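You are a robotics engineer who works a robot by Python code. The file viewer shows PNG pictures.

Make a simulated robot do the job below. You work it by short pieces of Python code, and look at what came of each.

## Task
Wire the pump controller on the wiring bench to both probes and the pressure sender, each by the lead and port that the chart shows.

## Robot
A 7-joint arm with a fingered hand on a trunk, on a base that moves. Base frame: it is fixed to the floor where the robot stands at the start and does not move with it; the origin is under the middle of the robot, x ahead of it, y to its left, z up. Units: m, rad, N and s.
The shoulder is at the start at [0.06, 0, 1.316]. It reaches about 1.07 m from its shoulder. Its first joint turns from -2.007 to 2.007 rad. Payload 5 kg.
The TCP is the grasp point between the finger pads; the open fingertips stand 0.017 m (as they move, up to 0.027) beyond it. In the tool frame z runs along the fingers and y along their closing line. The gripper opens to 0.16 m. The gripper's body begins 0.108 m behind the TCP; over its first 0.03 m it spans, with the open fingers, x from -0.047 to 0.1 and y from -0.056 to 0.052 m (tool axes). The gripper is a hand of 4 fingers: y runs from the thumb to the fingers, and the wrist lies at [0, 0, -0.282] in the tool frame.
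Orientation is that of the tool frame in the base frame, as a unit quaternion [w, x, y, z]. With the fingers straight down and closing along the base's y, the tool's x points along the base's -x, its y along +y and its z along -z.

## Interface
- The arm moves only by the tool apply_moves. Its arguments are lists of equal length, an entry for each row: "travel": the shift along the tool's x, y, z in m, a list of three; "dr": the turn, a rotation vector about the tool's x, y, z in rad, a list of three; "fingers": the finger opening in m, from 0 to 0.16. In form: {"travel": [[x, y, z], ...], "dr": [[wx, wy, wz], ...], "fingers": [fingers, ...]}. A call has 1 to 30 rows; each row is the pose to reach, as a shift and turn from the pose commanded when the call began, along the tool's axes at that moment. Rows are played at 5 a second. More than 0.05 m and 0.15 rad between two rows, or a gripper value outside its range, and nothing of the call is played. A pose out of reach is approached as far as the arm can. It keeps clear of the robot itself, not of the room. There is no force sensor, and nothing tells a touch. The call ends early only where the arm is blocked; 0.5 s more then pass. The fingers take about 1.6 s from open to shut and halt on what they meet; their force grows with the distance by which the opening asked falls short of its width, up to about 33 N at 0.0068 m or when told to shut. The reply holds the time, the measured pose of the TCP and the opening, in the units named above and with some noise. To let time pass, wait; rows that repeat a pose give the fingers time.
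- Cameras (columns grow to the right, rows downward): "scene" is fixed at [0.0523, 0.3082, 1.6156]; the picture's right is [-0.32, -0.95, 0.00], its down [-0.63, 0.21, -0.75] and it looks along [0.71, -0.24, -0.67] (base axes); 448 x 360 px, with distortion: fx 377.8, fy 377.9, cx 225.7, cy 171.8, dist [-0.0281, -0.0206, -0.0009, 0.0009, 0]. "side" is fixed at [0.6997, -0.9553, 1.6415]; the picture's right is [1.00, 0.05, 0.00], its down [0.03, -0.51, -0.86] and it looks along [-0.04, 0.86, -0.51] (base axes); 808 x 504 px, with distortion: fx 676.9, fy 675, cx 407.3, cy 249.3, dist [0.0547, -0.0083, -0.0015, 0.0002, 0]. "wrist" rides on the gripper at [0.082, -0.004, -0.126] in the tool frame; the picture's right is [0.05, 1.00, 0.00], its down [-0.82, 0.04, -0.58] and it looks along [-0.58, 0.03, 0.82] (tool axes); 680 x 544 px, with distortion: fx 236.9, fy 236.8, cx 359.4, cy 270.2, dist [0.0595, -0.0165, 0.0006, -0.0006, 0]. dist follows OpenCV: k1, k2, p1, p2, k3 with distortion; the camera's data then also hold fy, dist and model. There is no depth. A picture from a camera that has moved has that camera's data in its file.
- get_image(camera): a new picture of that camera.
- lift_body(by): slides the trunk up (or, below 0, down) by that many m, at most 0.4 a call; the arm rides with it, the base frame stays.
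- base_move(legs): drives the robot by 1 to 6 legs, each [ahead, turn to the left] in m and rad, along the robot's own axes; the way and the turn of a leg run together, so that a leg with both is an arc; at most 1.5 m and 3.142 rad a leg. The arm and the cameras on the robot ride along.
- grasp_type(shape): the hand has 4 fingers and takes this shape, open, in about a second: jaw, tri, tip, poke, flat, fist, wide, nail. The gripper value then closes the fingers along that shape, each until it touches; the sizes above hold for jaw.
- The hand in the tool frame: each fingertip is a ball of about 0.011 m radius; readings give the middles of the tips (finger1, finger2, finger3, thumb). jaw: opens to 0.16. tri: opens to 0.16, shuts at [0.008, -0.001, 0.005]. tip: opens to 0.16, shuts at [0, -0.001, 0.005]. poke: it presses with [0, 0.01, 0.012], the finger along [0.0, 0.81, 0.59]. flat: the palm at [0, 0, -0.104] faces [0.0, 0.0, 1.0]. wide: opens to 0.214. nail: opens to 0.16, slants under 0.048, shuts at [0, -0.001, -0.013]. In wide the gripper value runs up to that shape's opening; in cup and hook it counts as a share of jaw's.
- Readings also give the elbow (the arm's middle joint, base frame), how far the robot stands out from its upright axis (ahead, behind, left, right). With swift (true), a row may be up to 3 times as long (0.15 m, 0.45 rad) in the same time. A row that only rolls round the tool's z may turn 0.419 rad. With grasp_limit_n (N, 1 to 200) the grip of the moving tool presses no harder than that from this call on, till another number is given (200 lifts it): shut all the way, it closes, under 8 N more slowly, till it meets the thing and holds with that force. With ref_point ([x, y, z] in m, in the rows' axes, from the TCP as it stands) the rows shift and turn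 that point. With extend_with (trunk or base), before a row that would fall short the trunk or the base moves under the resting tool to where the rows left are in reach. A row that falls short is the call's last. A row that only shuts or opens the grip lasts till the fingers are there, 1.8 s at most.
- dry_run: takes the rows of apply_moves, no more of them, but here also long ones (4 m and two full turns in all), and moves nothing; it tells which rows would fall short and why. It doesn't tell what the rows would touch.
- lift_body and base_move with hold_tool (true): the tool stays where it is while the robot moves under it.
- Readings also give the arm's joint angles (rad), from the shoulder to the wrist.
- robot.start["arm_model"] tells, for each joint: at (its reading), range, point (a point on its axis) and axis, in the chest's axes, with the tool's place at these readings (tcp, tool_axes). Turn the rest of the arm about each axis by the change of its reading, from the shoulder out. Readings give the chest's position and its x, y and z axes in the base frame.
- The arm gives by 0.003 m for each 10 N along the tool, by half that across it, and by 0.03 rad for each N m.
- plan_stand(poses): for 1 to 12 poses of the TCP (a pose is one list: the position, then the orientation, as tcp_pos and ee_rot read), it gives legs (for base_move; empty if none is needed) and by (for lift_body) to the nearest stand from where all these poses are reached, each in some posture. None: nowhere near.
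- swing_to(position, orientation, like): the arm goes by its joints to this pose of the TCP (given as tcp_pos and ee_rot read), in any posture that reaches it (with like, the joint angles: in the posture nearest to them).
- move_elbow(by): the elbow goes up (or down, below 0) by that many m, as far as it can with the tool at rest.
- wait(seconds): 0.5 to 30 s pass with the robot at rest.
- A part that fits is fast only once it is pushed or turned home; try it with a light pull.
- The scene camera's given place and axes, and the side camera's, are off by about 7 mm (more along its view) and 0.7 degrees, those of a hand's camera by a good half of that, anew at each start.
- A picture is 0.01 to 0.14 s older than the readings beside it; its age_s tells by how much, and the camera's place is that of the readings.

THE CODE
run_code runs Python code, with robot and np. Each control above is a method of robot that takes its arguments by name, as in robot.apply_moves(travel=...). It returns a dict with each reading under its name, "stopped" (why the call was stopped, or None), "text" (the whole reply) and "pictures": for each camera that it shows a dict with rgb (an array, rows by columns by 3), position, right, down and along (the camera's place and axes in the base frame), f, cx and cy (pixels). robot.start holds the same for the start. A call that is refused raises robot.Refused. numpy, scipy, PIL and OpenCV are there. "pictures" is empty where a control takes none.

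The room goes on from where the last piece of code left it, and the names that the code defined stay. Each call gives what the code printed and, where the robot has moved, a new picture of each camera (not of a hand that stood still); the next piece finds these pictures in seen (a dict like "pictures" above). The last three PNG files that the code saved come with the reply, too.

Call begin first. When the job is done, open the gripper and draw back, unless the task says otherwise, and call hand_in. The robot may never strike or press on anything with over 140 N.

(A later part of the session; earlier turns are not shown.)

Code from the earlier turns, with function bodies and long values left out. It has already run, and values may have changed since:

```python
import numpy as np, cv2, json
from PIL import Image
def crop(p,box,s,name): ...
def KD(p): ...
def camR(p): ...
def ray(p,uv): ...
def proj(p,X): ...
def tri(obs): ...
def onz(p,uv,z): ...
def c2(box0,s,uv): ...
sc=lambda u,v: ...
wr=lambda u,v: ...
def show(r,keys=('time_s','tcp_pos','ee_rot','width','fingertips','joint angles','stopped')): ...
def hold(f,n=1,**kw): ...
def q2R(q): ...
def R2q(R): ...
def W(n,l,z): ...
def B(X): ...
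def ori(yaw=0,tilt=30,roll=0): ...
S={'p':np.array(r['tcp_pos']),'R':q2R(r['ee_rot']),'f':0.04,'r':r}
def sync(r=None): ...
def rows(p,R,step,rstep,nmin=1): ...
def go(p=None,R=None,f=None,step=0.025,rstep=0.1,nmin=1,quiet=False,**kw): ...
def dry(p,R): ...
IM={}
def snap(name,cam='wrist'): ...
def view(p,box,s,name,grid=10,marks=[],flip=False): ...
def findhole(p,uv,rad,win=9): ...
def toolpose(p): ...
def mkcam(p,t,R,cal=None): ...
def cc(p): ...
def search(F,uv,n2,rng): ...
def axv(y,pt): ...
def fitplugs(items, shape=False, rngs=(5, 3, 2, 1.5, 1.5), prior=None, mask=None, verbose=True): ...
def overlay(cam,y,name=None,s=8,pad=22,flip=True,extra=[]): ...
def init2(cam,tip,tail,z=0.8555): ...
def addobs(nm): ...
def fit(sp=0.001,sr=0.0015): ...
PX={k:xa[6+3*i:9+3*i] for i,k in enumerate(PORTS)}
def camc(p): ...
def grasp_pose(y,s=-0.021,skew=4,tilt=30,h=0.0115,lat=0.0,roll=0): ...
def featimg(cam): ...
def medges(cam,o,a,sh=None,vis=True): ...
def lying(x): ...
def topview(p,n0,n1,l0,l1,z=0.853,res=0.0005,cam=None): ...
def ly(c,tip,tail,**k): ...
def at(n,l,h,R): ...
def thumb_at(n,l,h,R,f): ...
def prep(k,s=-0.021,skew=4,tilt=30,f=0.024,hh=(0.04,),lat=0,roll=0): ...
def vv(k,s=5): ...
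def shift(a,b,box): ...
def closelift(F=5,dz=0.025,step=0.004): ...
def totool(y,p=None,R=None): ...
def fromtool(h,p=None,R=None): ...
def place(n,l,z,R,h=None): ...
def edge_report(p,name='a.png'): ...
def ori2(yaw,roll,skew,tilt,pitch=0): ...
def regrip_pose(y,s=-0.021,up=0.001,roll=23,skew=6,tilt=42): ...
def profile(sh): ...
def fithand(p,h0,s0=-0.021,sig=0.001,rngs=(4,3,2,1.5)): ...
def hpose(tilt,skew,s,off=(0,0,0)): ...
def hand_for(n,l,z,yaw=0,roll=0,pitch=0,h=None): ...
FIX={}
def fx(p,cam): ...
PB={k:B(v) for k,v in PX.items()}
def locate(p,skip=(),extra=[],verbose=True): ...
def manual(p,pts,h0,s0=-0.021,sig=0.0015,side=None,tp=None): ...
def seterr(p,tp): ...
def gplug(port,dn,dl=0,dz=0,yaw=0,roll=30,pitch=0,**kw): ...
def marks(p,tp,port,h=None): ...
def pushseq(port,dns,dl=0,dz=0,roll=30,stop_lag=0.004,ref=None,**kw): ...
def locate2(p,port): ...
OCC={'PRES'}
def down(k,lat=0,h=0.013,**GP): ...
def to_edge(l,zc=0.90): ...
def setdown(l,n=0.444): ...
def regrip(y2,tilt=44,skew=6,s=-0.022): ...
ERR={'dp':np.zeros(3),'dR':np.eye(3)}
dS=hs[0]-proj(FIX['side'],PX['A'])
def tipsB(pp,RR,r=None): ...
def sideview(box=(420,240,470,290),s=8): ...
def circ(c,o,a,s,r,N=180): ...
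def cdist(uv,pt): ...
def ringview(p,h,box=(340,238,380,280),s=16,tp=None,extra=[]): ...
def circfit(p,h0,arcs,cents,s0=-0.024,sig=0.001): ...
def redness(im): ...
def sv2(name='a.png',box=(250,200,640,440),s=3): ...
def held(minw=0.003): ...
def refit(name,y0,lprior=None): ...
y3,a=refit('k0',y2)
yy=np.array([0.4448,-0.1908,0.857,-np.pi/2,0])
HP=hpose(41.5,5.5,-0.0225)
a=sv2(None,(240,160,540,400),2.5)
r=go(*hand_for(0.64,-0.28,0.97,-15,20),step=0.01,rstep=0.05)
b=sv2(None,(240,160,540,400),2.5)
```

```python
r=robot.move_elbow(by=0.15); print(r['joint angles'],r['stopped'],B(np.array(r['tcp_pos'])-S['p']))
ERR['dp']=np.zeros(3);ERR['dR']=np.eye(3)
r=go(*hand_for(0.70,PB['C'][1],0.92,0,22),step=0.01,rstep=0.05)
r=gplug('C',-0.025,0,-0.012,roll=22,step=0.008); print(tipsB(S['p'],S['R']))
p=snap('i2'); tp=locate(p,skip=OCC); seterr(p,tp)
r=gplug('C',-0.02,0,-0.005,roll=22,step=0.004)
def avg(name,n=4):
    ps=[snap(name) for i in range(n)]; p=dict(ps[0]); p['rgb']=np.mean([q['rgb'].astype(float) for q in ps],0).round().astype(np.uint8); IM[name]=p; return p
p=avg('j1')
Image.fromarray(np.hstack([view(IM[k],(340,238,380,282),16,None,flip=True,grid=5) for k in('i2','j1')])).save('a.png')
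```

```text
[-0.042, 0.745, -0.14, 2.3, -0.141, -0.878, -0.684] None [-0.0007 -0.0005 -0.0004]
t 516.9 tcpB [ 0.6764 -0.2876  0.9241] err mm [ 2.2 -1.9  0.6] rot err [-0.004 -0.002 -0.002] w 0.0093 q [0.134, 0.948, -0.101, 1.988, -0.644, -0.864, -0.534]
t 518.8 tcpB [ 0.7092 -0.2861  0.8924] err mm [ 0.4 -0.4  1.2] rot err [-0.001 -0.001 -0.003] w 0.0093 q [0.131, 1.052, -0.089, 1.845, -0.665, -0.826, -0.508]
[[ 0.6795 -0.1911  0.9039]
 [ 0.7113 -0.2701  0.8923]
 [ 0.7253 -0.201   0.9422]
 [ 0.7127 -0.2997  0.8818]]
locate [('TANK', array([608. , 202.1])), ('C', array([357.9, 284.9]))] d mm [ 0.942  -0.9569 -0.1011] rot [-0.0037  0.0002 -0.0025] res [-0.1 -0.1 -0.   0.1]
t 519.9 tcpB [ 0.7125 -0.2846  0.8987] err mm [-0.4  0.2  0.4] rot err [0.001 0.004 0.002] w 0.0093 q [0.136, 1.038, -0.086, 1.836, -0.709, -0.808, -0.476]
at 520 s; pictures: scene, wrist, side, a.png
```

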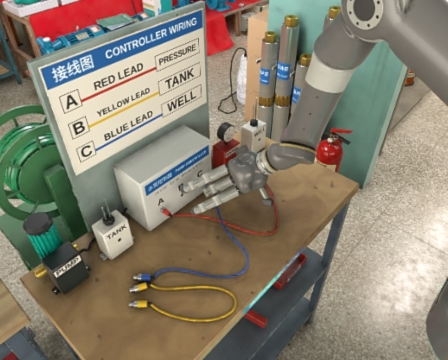

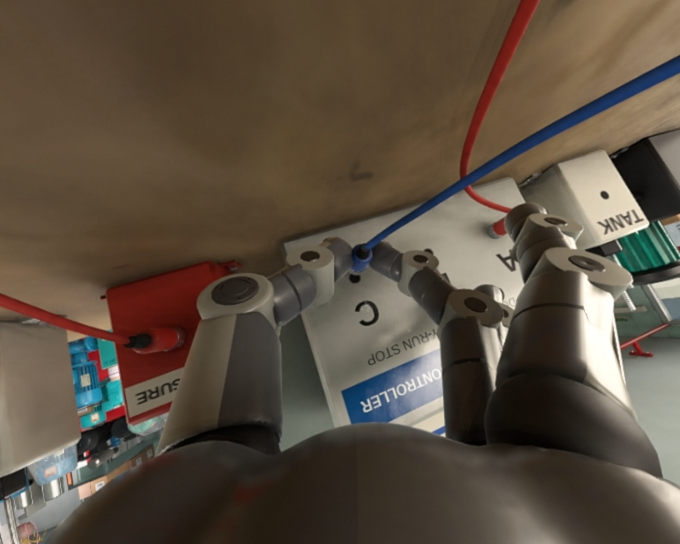

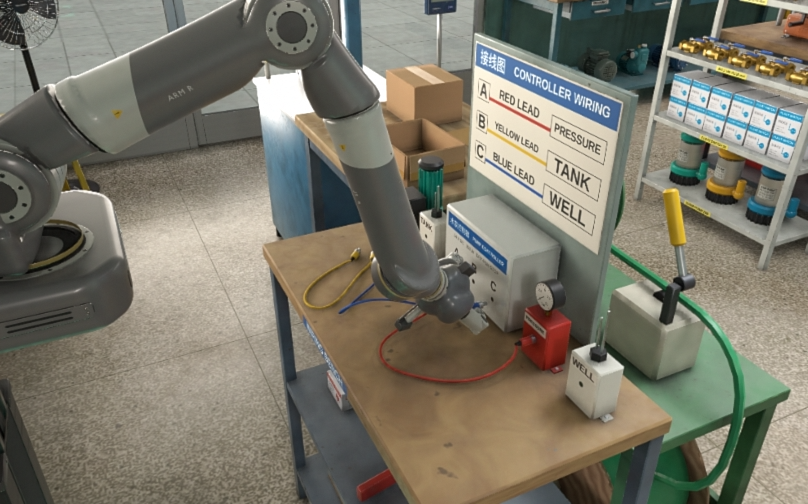

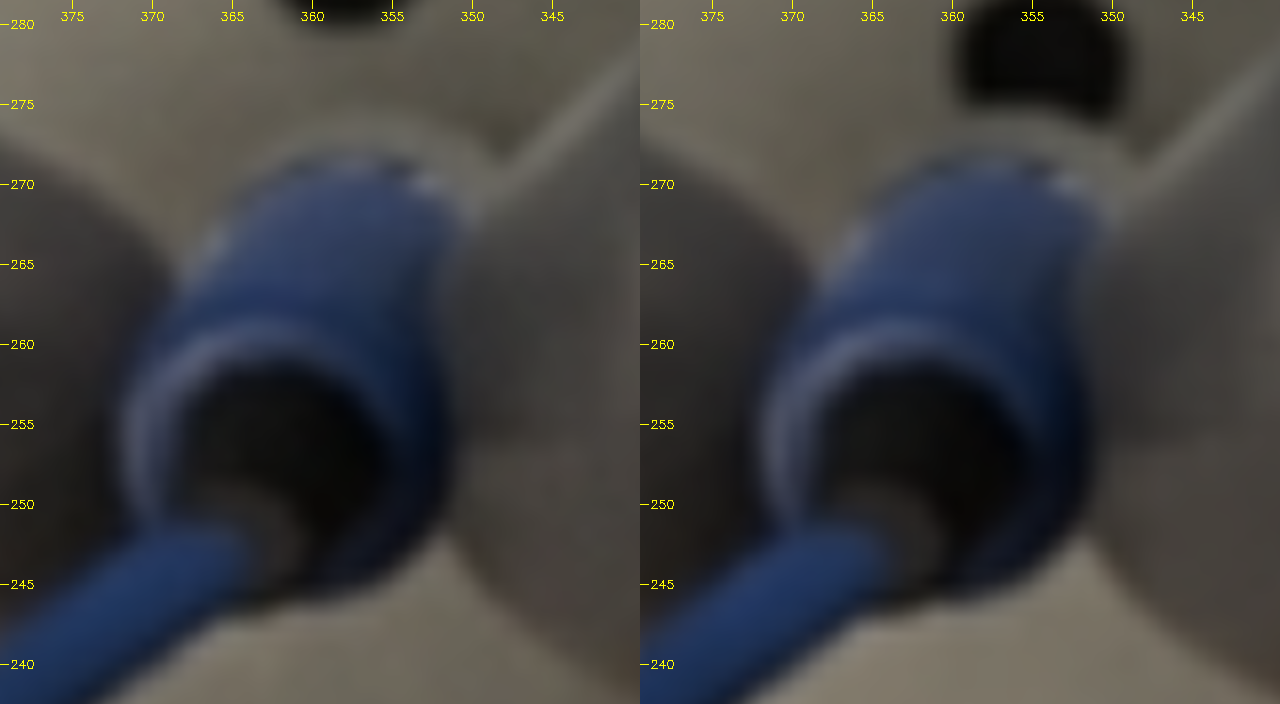

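```python
p=IM['j1']
arcs={'col':[(364.5,270.8),(362,273.0),(359,274.4),(356,274.8),(353,274.4),(350.5,273.4),(348.3,271.5)],'red':[(365,267.8),(362,270.6),(357.5,271.8),(354,271.2),(351,269)]}
h3=circfit(p,HP,arcs,{'rel':(361.85,252.7),'tail':(364.1,247.6)},s0=-0.0215)
Image.fromarray(ringview(p,h3,box=(340,238,380,282))).save('a.png')
print(tipsB(*hand_for(*PB['C'],0,22,h=h3)))
```

```text
res [ 1.1  0.  -0.4 -0.5 -0.2  0.3  0.5 -0.7 -0.2  0.3  0.5 -0.3 -0.4  0.2  0.2 -0.2  0.1] 
plug [ 0.7377 -0.2836  0.8956 -0.0247  0.0472] [-1.4154  2.7023] hand: tilt 38.4 skew 5.9 s -21.4 off [-0.1 -0.3 -0.2]
[[ 0.7039 -0.1923  0.9171]
 [ 0.7372 -0.2705  0.9044]
 [ 0.7517 -0.2008  0.9532]
 [ 0.7389 -0.3002  0.8939]]
at 520 s; pictures: a.png
```

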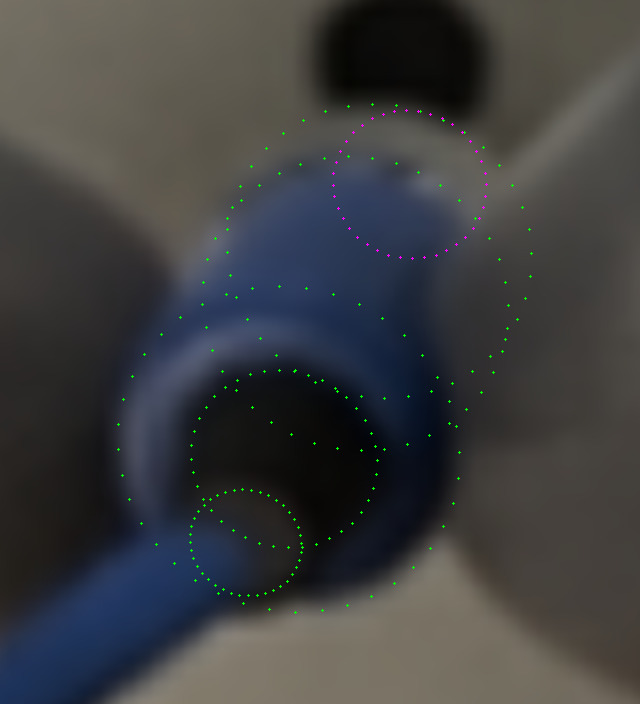

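```python
HP=h3
r=go(f=0.0035,nmin=5); print(r['fingertips']); r=robot.wait(seconds=2); print(r['fingertips'],r['width']); S['r']=r
p=snap('k0'); print(shift(IM['j1'],p,(350,240,373,262)))
print(tipsB(*hand_for(*PB['C'],0,22)))
```

```text
t 521.3 tcpB [ 0.7126 -0.2844  0.8987] err mm [-0.3  0.3  0.4] rot err [0.001 0.004 0.002] w 0.0093 q [0.138, 1.038, -0.084, 1.836, -0.71, -0.81, -0.475]
[[0.0309, 0.0949, 0.0043], [0.0003, 0.0146, 0.0062], [-0.0296, 0.0956, 0.0054], [0.0006, -0.0168, 0.0041]]
[[0.0309, 0.0949, 0.0043], [0.0003, 0.0146, 0.0062], [-0.0296, 0.0956, 0.0054], [0.0006, -0.0168, 0.0041]] 0.0093
[ 0.0438 -0.0232]
[[ 0.7039 -0.1923  0.9171]
 [ 0.7372 -0.2705  0.9044]
 [ 0.7517 -0.2008  0.9532]
 [ 0.7389 -0.3002  0.8939]]
at 523 s; pictures: scene, wrist, side
```

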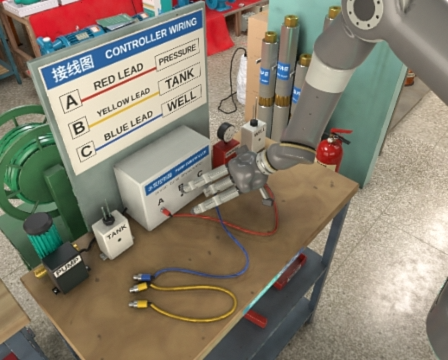

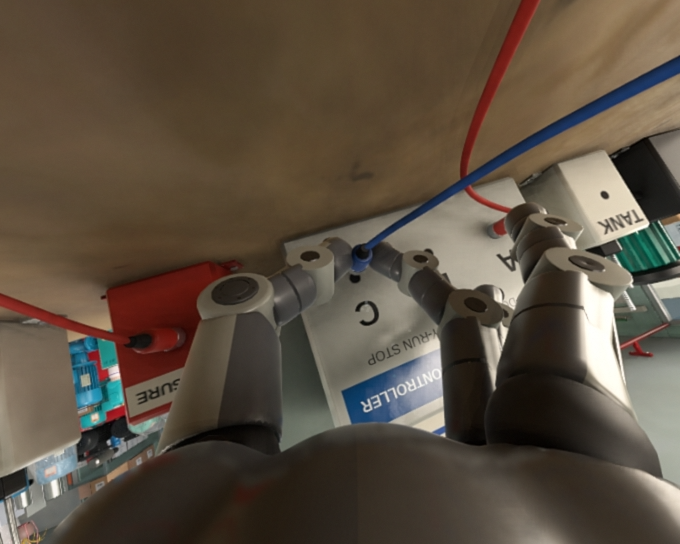

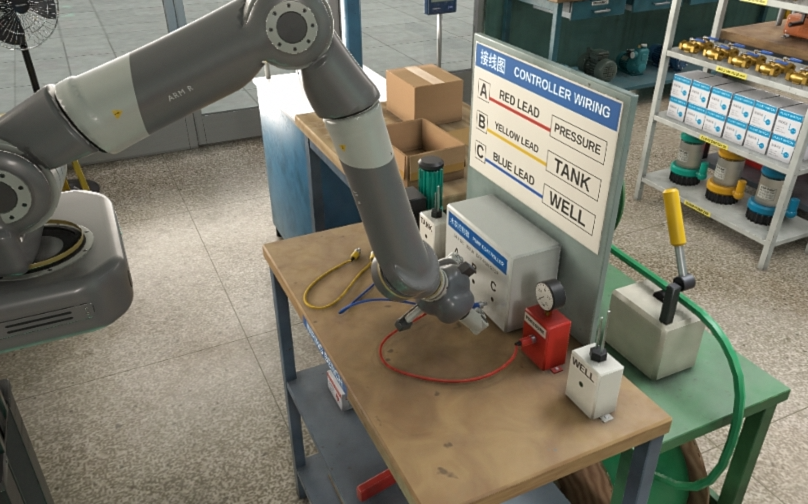

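```python
def align(port,roll,dl=0):
    r=gplug(port,-0.016,dl,-0.012,roll=roll,step=0.004,quiet=True)
    p=snap('i3'); tp=locate(p,skip=OCC); seterr(p,tp); print(fromtool(HP,*tp)[:3]-PB[port],shift(IM['j1'],p,(350,240,373,262)))
    a0=ringview(p,HP,box=(338,241,380,292),s=12,tp=tp,extra=[marks(p,tp,port)[0]])
    r=gplug(port,-0.015,dl,-0.005,roll=roll,step=0.004,quiet=True)
    p=snap('i4'); tp2=locate2(p,port); print(fromtool(HP,*tp2)[:3]-PB[port])
    c=mkcam(p,*tp2)
    a1=ringview(p,HP,box=(338,241,380,292),s=12,tp=tp2,extra=list(circ(c,PX[port],W(1,0,0),0,0.0043,24)))
    Image.fromarray(np.hstack([a0,a1])).save('a.png')
r=go(f=0.0,nmin=2)
align('C',22)
```

```text
t 523.9 tcpB [ 0.7125 -0.2845  0.8987] err mm [-0.4  0.3  0.4] rot err [0.001 0.004 0.002] w 0.0093 q [0.138, 1.038, -0.084, 1.836, -0.71, -0.81, -0.475]
locate [('TANK', array([609.7, 203.9])), ('C', array([358.4, 285.4]))] d mm [ 0.8943 -1.1769 -0.1755] rot [-0.0041  0.0003 -0.0018] res [-0.1 -0.1 -0.   0.1]
[-0.016  -0.0002 -0.0121] [-0.1555  0.0086]
[-0.0146 -0.     -0.0051]
at 526 s; pictures: scene, wrist, side, a.png
```

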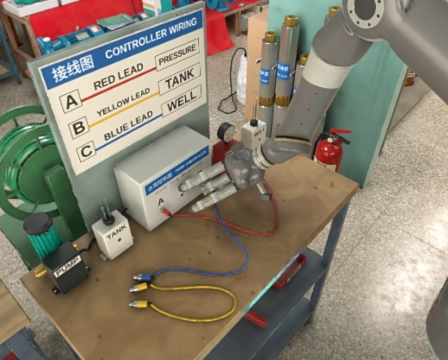

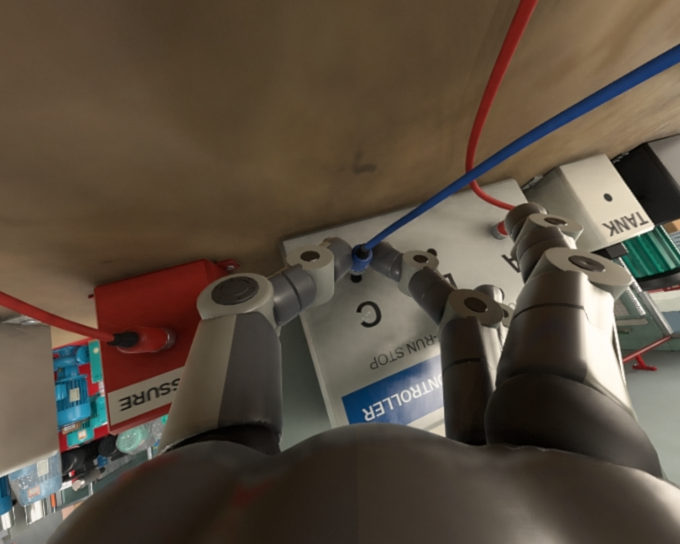

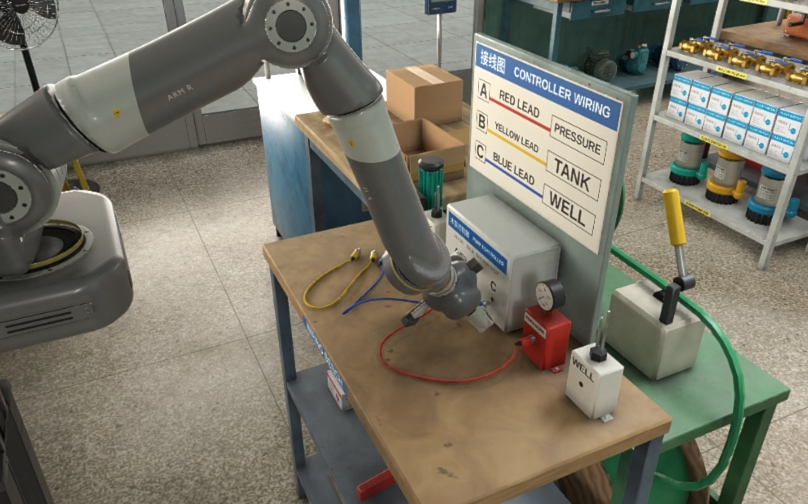

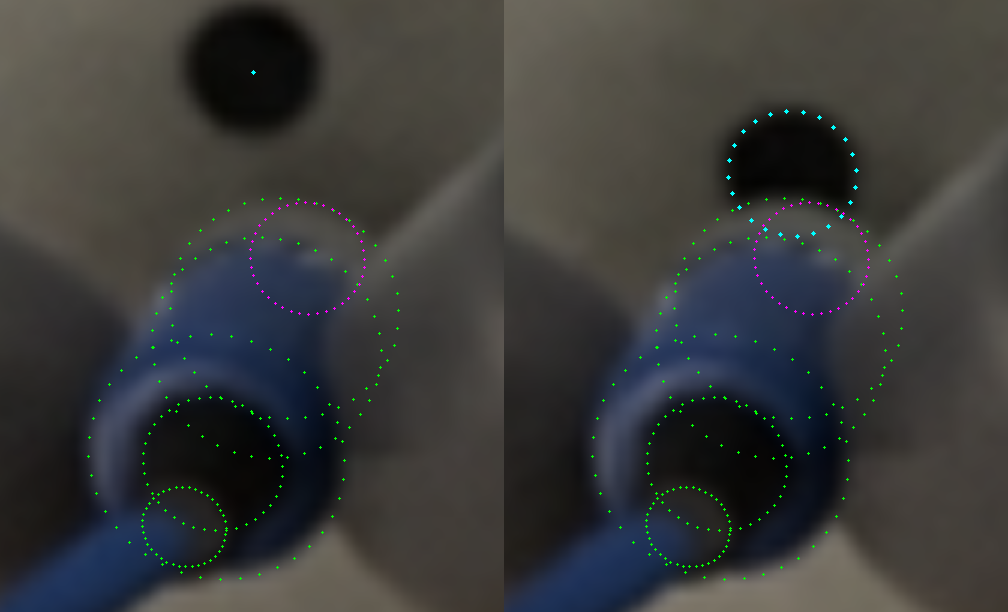

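```python
r=gplug('C',-0.015,0,-0.0001,roll=22,step=0.003); IM['i4']=snap('i4')
ims=pushseq('C',[-0.011,-0.008,-0.005,-0.002],dz=-0.0001,roll=22,ref=IM['i4'],stop_lag=0.0035)
sv=sideview((465,280,505,315),12)
Image.fromarray(np.hstack([cv2.resize(i,(250,275)) for i in ims]+[cv2.resize(sv,(320,275))])).save('a.png')
```

```text
t 526.6 tcpB [ 0.7209 -0.2852  0.9031] err mm [ 1.7 -0.1 -0.4] rot err [-0.004  0.003 -0.003] w 0.0093 q [0.136, 1.023, -0.084, 1.796, -0.855, -0.737, -0.374]
cmd -11.0 shoulder mm [-11.6   0.3  -0.8] ang [-0.1 -0. ] meas err [ 0.8 -1.5 -0.6] w 0.0093 inhand px [ 0. -0.]
cmd -8.0 shoulder mm [-8.6  0.2 -0. ] ang [-0.  0.] meas err [ 0.2 -0.4  0.4] w 0.0087 inhand px [-4.5 -0.2]
cmd -5.0 shoulder mm [-6.4  0.  -0.4] ang [-0. -0.] meas err [-1.9 -1.7 -0.1] w 0.0088 inhand px [-4.3 -0.6]
cmd -2.0 shoulder mm [-3.7  0.1 -1.1] ang [-0.1 -0. ] meas err [-0.7 -1.1 -1.3] w 0.0083 inhand px [-3.5 -0.5]
at 531 s; pictures: scene, wrist, side, a.png
```

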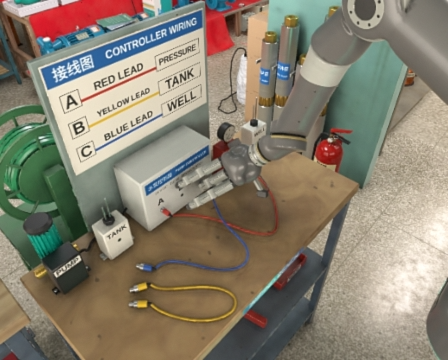

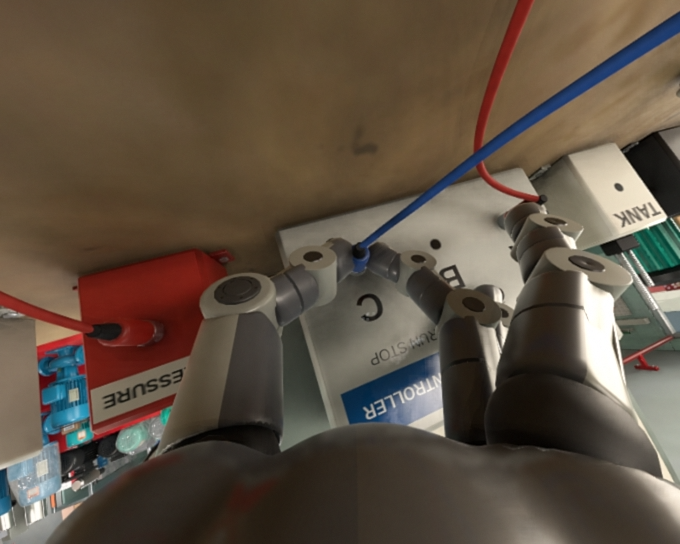

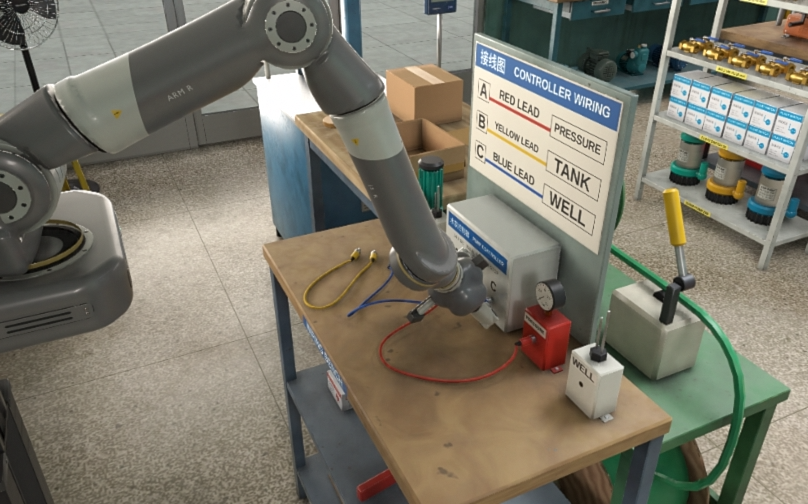

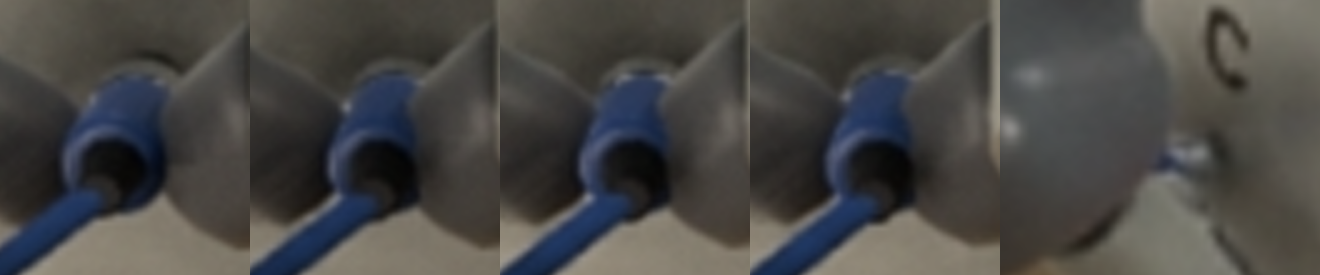

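```python
print(S['r']['fingertips'],S['r']['width'])
p=snap('k0'); tp2=locate2(p,'C'); c=mkcam(p,*tp2)
ims=[view(q,(320,225,400,295),7,None,flip=True,grid=10) for q in (IM['seq'][-4],p)]
m=[proj(c,PX['C']+W(s_,0,0)) for s_ in (0,-0.005,-0.0335,-0.0425)]; print(m)
ims.append(view(p,(320,225,400,295),7,None,flip=True,grid=10,marks=m))
Image.fromarray(np.hstack(ims)).save('a.png')
```

```text
[[0.0309, 0.0949, 0.0043], [0.0009, 0.0115, 0.0047], [-0.0296, 0.0956, 0.0054], [0.0008, -0.0153, 0.0038]] 0.0083
[array([355.4969, 268.7092]), array([356.3808, 266.8205]), array([362.5067, 253.7282]), array([364.9384, 248.5295])]
at 531 s; pictures: a.png
```

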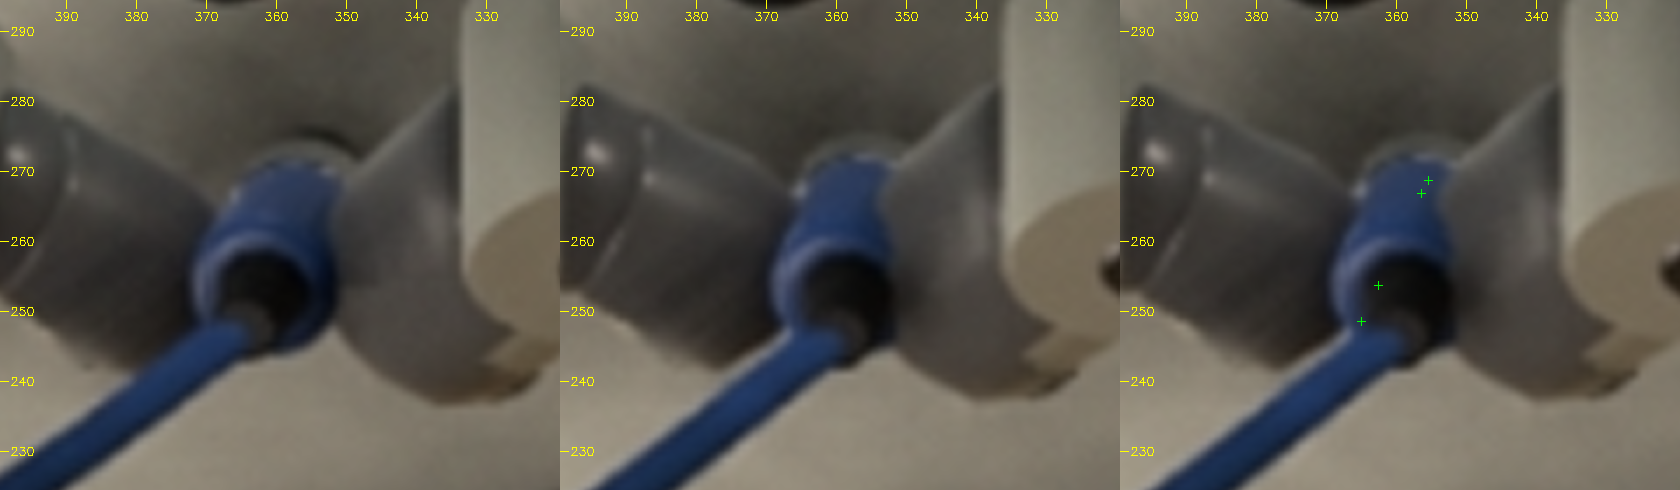

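```python
def avgcam(cam,n=4):
    ps=[robot.get_image(camera=cam)['pictures'][cam] for i in range(n)]; p=dict(ps[0]); p['rgb']=np.mean([q['rgb'].astype(float) for q in ps],0).round().astype(np.uint8); return p
sd=avgcam('side'); hc=findhole(IM['sd3'],proj(FIX['side'],PX['C']),3.0,4); print(hc,proj(FIX['side'],PX['C']))
dC=hc[0]-proj(FIX['side'],PX['C'])
a=view(sd,(475,285,505,315),20,None,grid=5,marks=[proj(FIX['side'],PX['C']+W(s_,0,0))+dC for s_ in (0,-0.0085,-0.017)])
a2=view(sd,(475,285,505,315),20,None,grid=5)
hA=proj(FIX['side'],PX['A'])+dS
b=view(sd,(hA[0]-17.5,hA[1]-13.5,hA[0]+12.5,hA[1]+16.5),20,None,grid=5)
p=avg('k0')
Image.fromarray(np.hstack([a,a2])).save('a.png')
view(p,(340,238,380,282),16,'b.png',flip=True,grid=5);
```

```text
(array([491.7433, 298.8125]), np.float32(1.7175545), np.float32(0.09174451)) [491.6552 298.8048]
at 531 s; pictures: a.png, b.png
```

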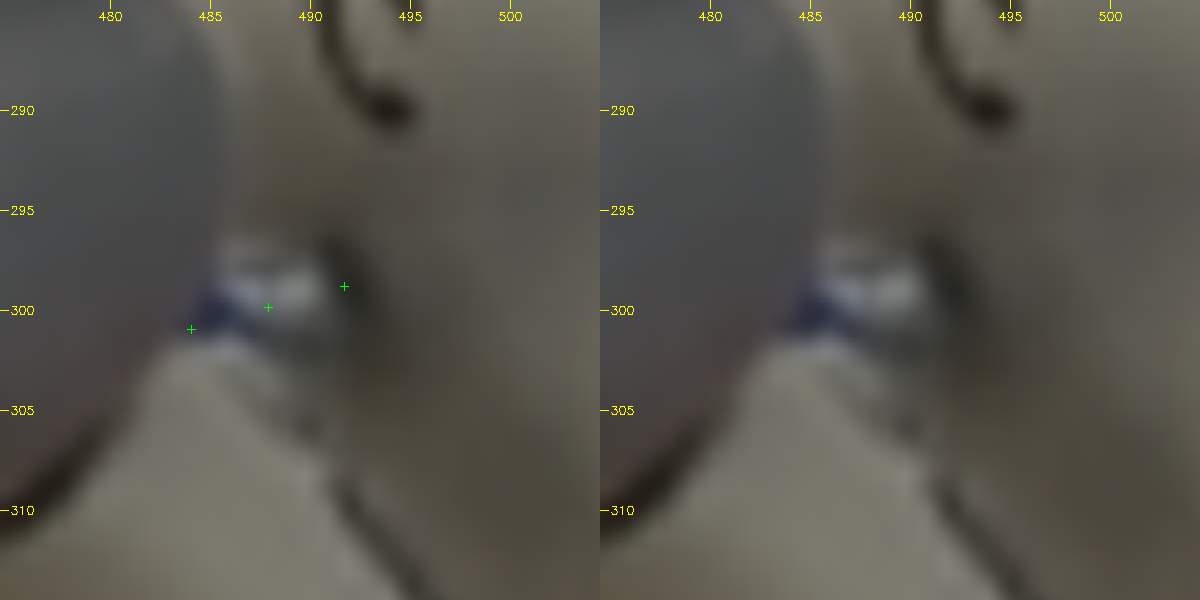

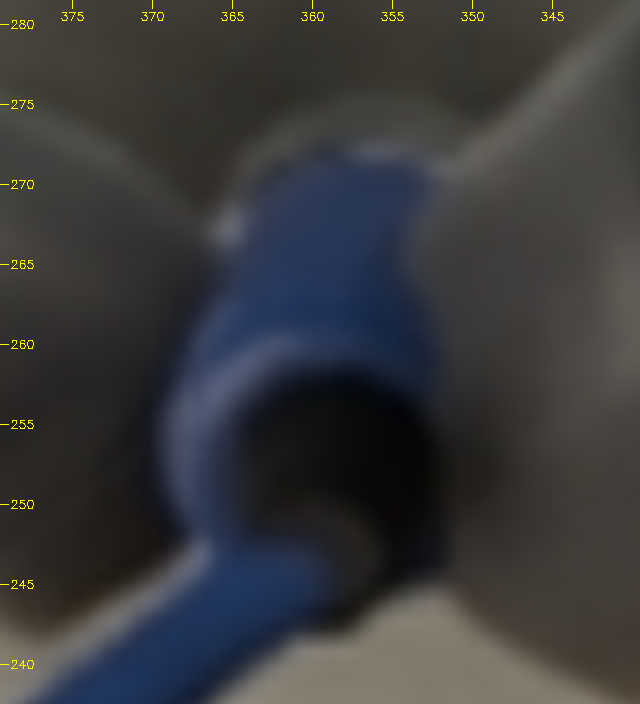

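```python
ims=pushseq('C',[-0.003],dl=0.0022,dz=0.0006,roll=22,ref=IM['i4'],stop_lag=0.0035)
print(S['r']['fingertips'],S['r']['width'])
p=avg('k1'); tp2=locate2(p,'C'); c=mkcam(p,*tp2)
m=[proj(c,PX['C']+W(s_,0,0)) for s_ in (0,-0.003,-0.0315,-0.0405)]; print(m)
Image.fromarray(np.hstack([view(IM['k0'],(340,238,380,282),16,None,flip=True,grid=5),view(p,(340,238,380,282),16,None,flip=True,grid=5,marks=m)])).save('a.png')
```

```text
cmd -3.0 shoulder mm [-2.5  1.4 -0.6] ang [-0. -0.] meas err [-0.8 -3.4 -0.7] w 0.0081 inhand px [-3.1 -0.5]
[[0.0309, 0.0949, 0.0043], [0.0009, 0.0115, 0.0047], [-0.0296, 0.0956, 0.0054], [0.0008, -0.0153, 0.0038]] 0.0081
[array([353.8259, 268.0801]), array([354.3324, 266.9387]), array([360.1167, 253.9023]), array([362.4102, 248.731 ])]
at 531 s; pictures: scene, wrist, side, a.png
```

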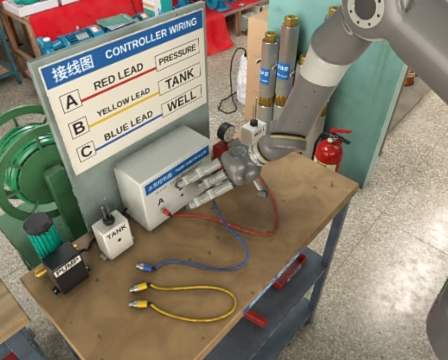

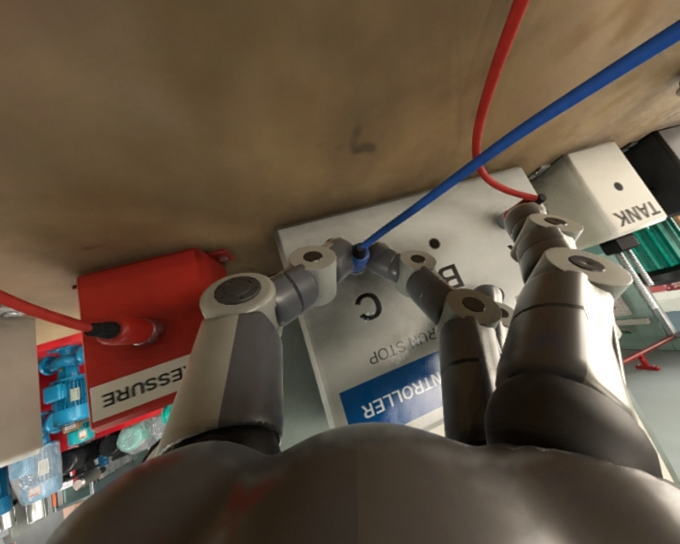

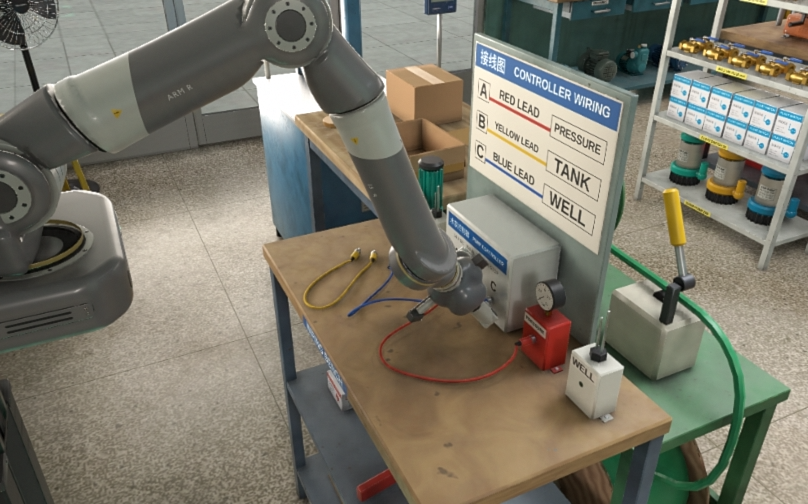

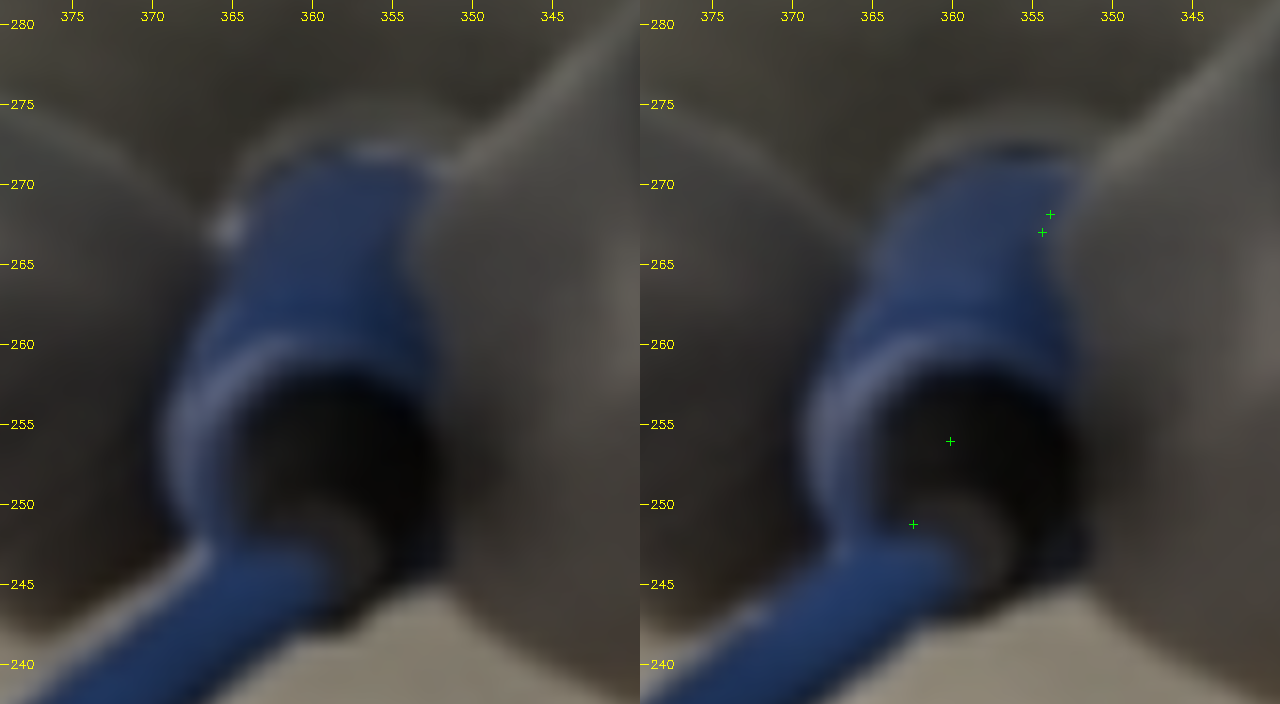

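```python
ims=pushseq('C',[-0.003],dl=0.0032,dz=0.0006,roll=22,ref=IM['i4'],stop_lag=0.0035)
HPold=HP; HP=hpose(45,7.5,-0.0214,off=(-0.0001,-0.0003,-0.0002))
print(tipsB(*hand_for(*(PB['C']+[0.0036,0,0]),0,22)))
r=gplug('C',-0.003,0.0032,0.0006,roll=22,rstep=0.015)
p=avg('k2'); tp2=locate2(p,'C'); c=mkcam(p,*tp2); print(fromtool(HP,*tp2)[:3]-PB['C'],S['r']['fingertips'])
m=[proj(c,PX['C']+W(s_,0,0)) for s_ in (0,-0.003,-0.0315,-0.0405)]; print(m)
sd=avgcam('side')
Image.fromarray(np.hstack([view(p,(340,238,380,282),16,None,flip=True,grid=5,marks=m),cv2.resize(view(sd,(475,285,505,315),20,None,grid=5),(704,704))])).save('a.png')
```

```text
cmd -3.0 shoulder mm [-1.9  2.  -0.9] ang [ 0. -0.] meas err [-0.7 -4.1 -1. ] w 0.0081 inhand px [-3.1 -0.6]
[[ 0.7073 -0.1919  0.9142]
 [ 0.7394 -0.2738  0.9037]
 [ 0.7503 -0.2017  0.9556]
 [ 0.7424 -0.2987  0.8944]]
t 533.3 tcpB [ 0.7313 -0.2844  0.9023] err mm [ 0.5 -2.6 -1.5] rot err [-0.     0.008 -0.011] w 0.0082 q [0.147, 1.063, -0.07, 1.808, -0.639, -0.859, -0.527]
[-0.0019  0.0027 -0.0011] [[0.0309, 0.0949, 0.0043], [0.0009, 0.0115, 0.0047], [-0.0296, 0.0956, 0.0054], [0.0008, -0.0153, 0.0038]]
[array([351.8062, 265.5986]), array([352.368 , 264.8728]), array([358.8146, 256.542 ]), array([361.3869, 253.217 ])]
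at 533 s; pictures: scene, wrist, side, a.png
```

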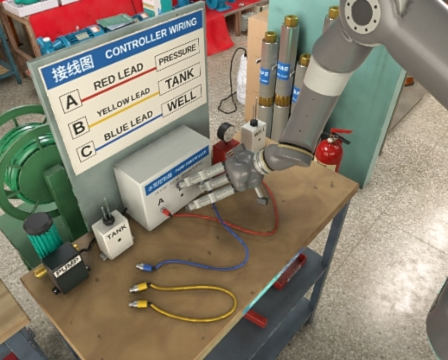

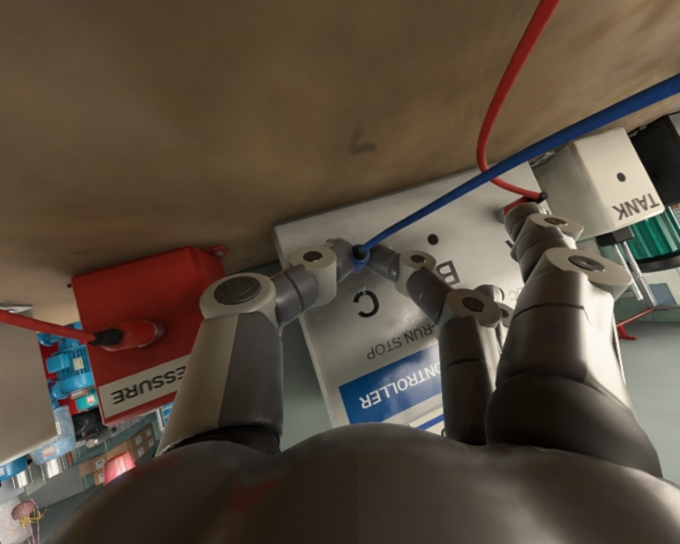

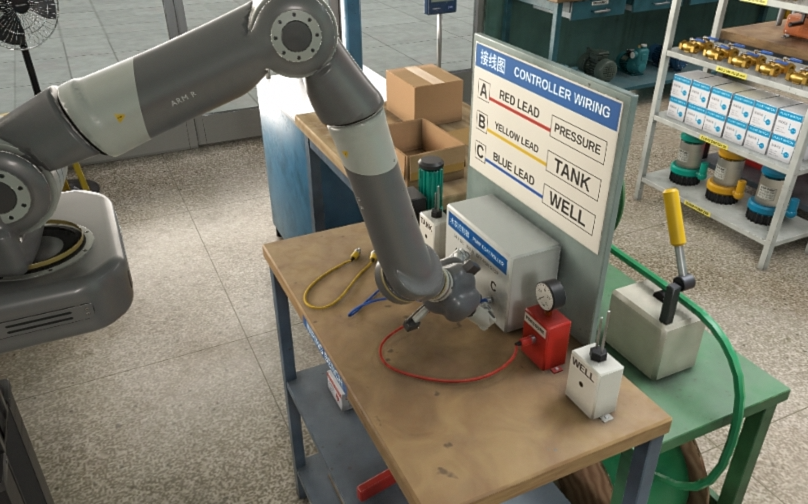

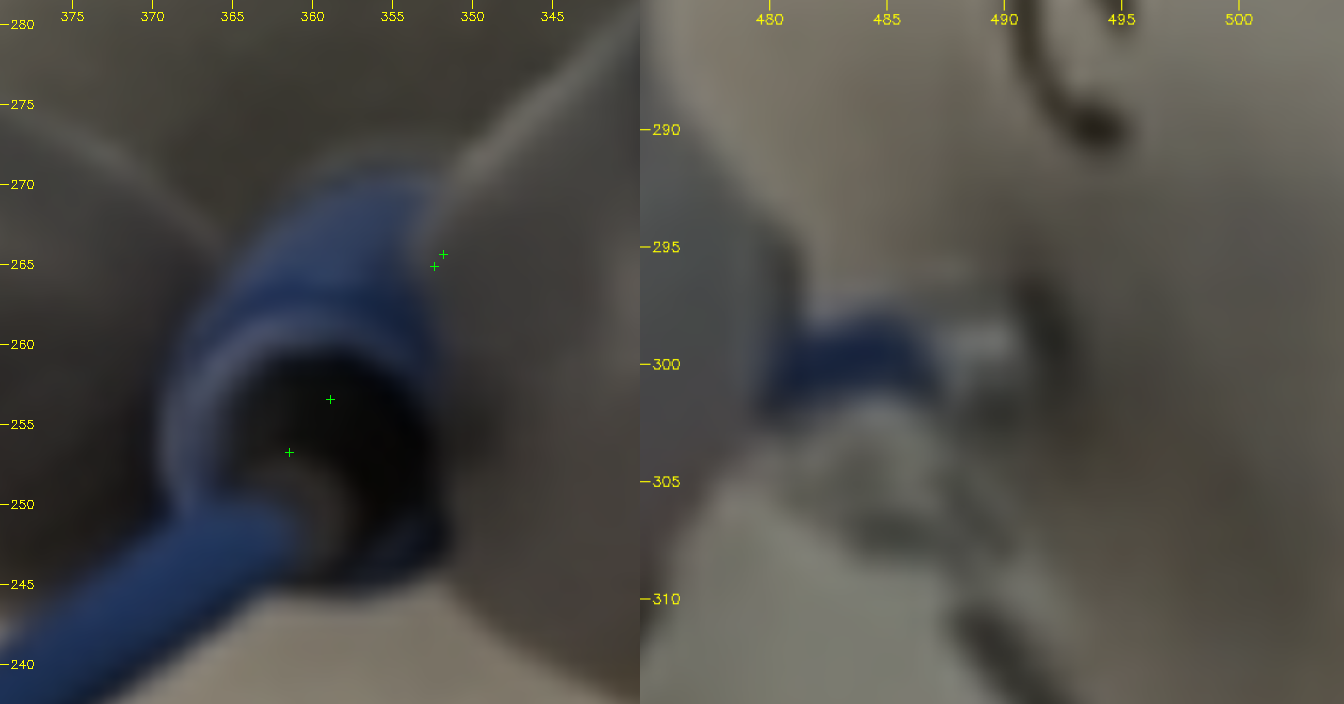

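```python
IM['i4']=IM['k2']
ims=pushseq('C',[-0.002,0.0005,0.003,0.005,0.007,0.009,0.011],dl=0.003,dz=0.0016,roll=22,ref=IM['i4'],stop_lag=0.0065)
sv=sideview((475,285,505,315),12)
Image.fromarray(np.hstack([cv2.resize(i,(220,242)) for i in ims]+[cv2.resize(sv,(242,242))])).save('a.png')
```

```text
cmd -2.0 shoulder mm [-2.   2.7 -0.7] ang [-0.1 -0.1] meas err [-0.4 -2.4 -2.1] w 0.0082 inhand px [0.2 0.1]
cmd 0.5 shoulder mm [-1.1  2.9 -0.6] ang [-0.1 -0.1] meas err [-2.9 -1.7 -2.6] w 0.0083 inhand px [ 0.4 -0. ]
cmd 3.0 shoulder mm [-0.1  2.8 -1.1] ang [-0.1 -0.1] meas err [-3.9 -2.3 -3.1] w 0.0083 inhand px [ 0.2 -0.2]
cmd 5.0 shoulder mm [ 0.6  2.7 -1.1] ang [-0.  -0.1] meas err [-6.  -2.7 -3.5] w 0.0083 inhand px [ 0.2 -0.2]
cmd 7.0 shoulder mm [ 3.7  2.8 -1.1] ang [-0.  -0.1] meas err [-4.9 -1.  -2.5] w 0.0083 inhand px [ 0.2 -0.3]
cmd 9.0 shoulder mm [ 4.   2.7 -1.2] ang [ 0.  -0.1] meas err [-6.5 -1.1 -2.7] w 0.0082 inhand px [ 0.5 -0.1]
cmd 11.0 shoulder mm [ 4.2  2.5 -1.1] ang [ 0.1 -0.1] meas err [-7.5 -2.9 -2.7] w 0.0082 inhand px [ 0.5 -0.2]
at 537 s; pictures: scene, wrist, side, a.png
```

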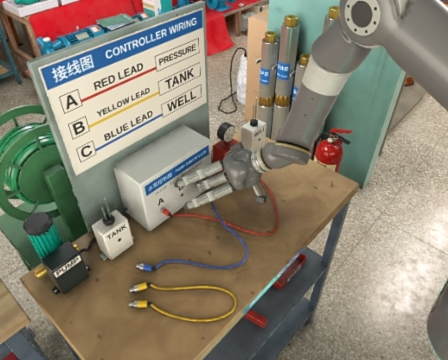

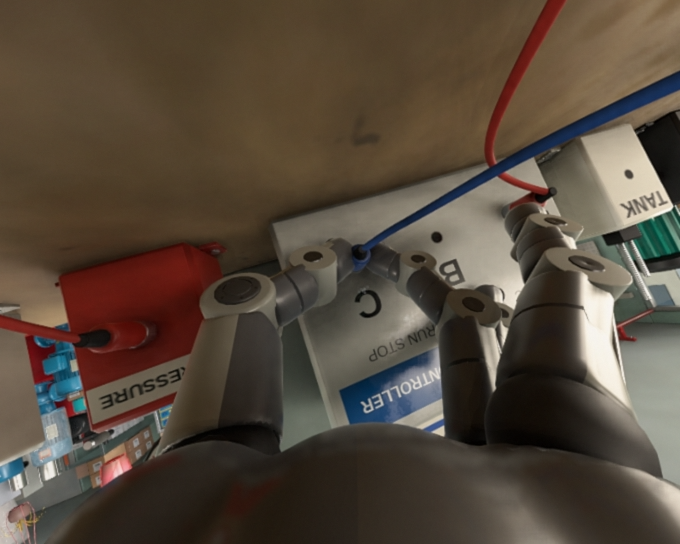

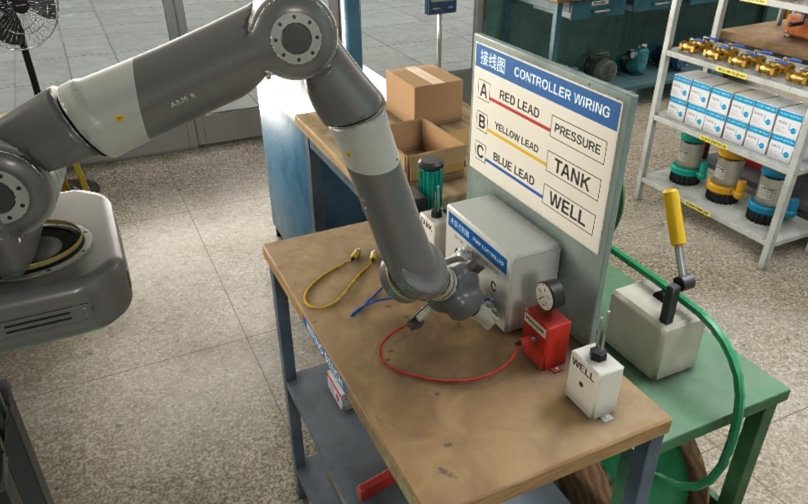

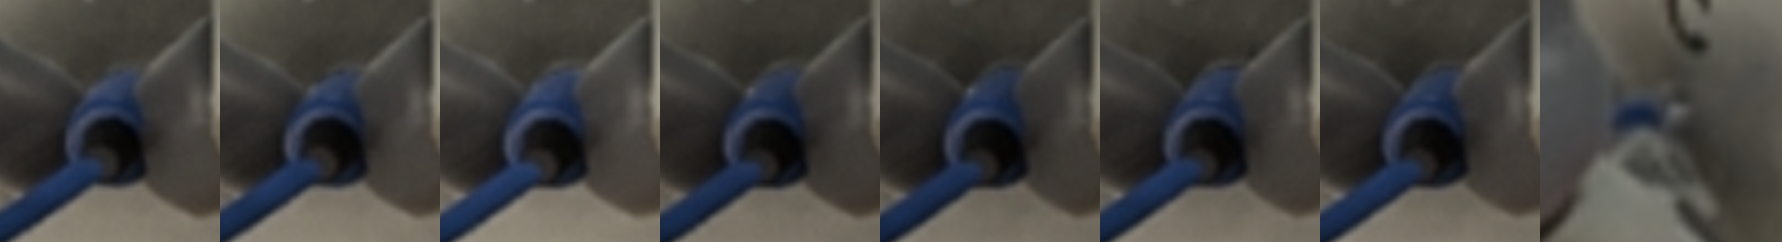

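```python
def finish(port,dl,dz,roll,ret=(-0.02,0,0.035)):
    pushseq(port,[0.006,0.0025],dl=dl,dz=dz,roll=roll,ref=IM['i4'],stop_lag=0.02)
    r=go(f=0.026,nmin=4,quiet=True)
    r=go(S['p']+W(*ret),step=0.008)
    OCC.add(port)
    return check(port)
def check(port,name='a.png'):
    p=snap('chk'); tp=locate(p,skip=OCC); c=mkcam(p,*tp); c['rgb']=p['rgb']
    y=fitplugs([([c],np.r_[PB[port]+[0.001,0,0],0,0])],prior=lambda x:np.r_[np.repeat((x[1]-PB[port][1])/0.0005,3),np.repeat((x[2]-PB[port][2])/0.0005,3)],rngs=(4,3,2,1.5)); print((y[:3]-PB[port])*1e3,np.degrees(y[3:]))
    return overlay(c,y,name)
finish('C',0.0025,0.0,22);
```

```text
cmd 6.0 shoulder mm [ 3.3  2.3 -1. ] ang [ 0. -0.] meas err [-3.  -2.4 -1.2] w 0.0082 inhand px [0.5 0. ]
cmd 2.5 shoulder mm [ 3.1  2.4 -1. ] ang [-0.1 -0. ] meas err [ 0.5 -2.6 -1. ] w 0.0081 inhand px [0.5 0.1]
t 541.9 tcpB [ 0.7175 -0.2826  0.9371] err mm [ 1.2 -0.1 -1.1] rot err [-0.002  0.003 -0.006] w 0.0242 q [0.152, 0.969, -0.07, 1.895, -0.656, -0.86, -0.525]
locate [('TANK', array([586.5, 155.2])), ('B', array([409.3, 208.1]))] d mm [ 0.5347 -0.5812 -1.4826] rot [-0.0008  0.0004 -0.0029] res [-0.1  0.1 -0.1 -0.2]
median res px 0.305 n 112
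[ 1.5297  0.1837 -0.0851] [-1.5872  3.653 ]
at 542 s; pictures: scene, wrist, side, a.png
```

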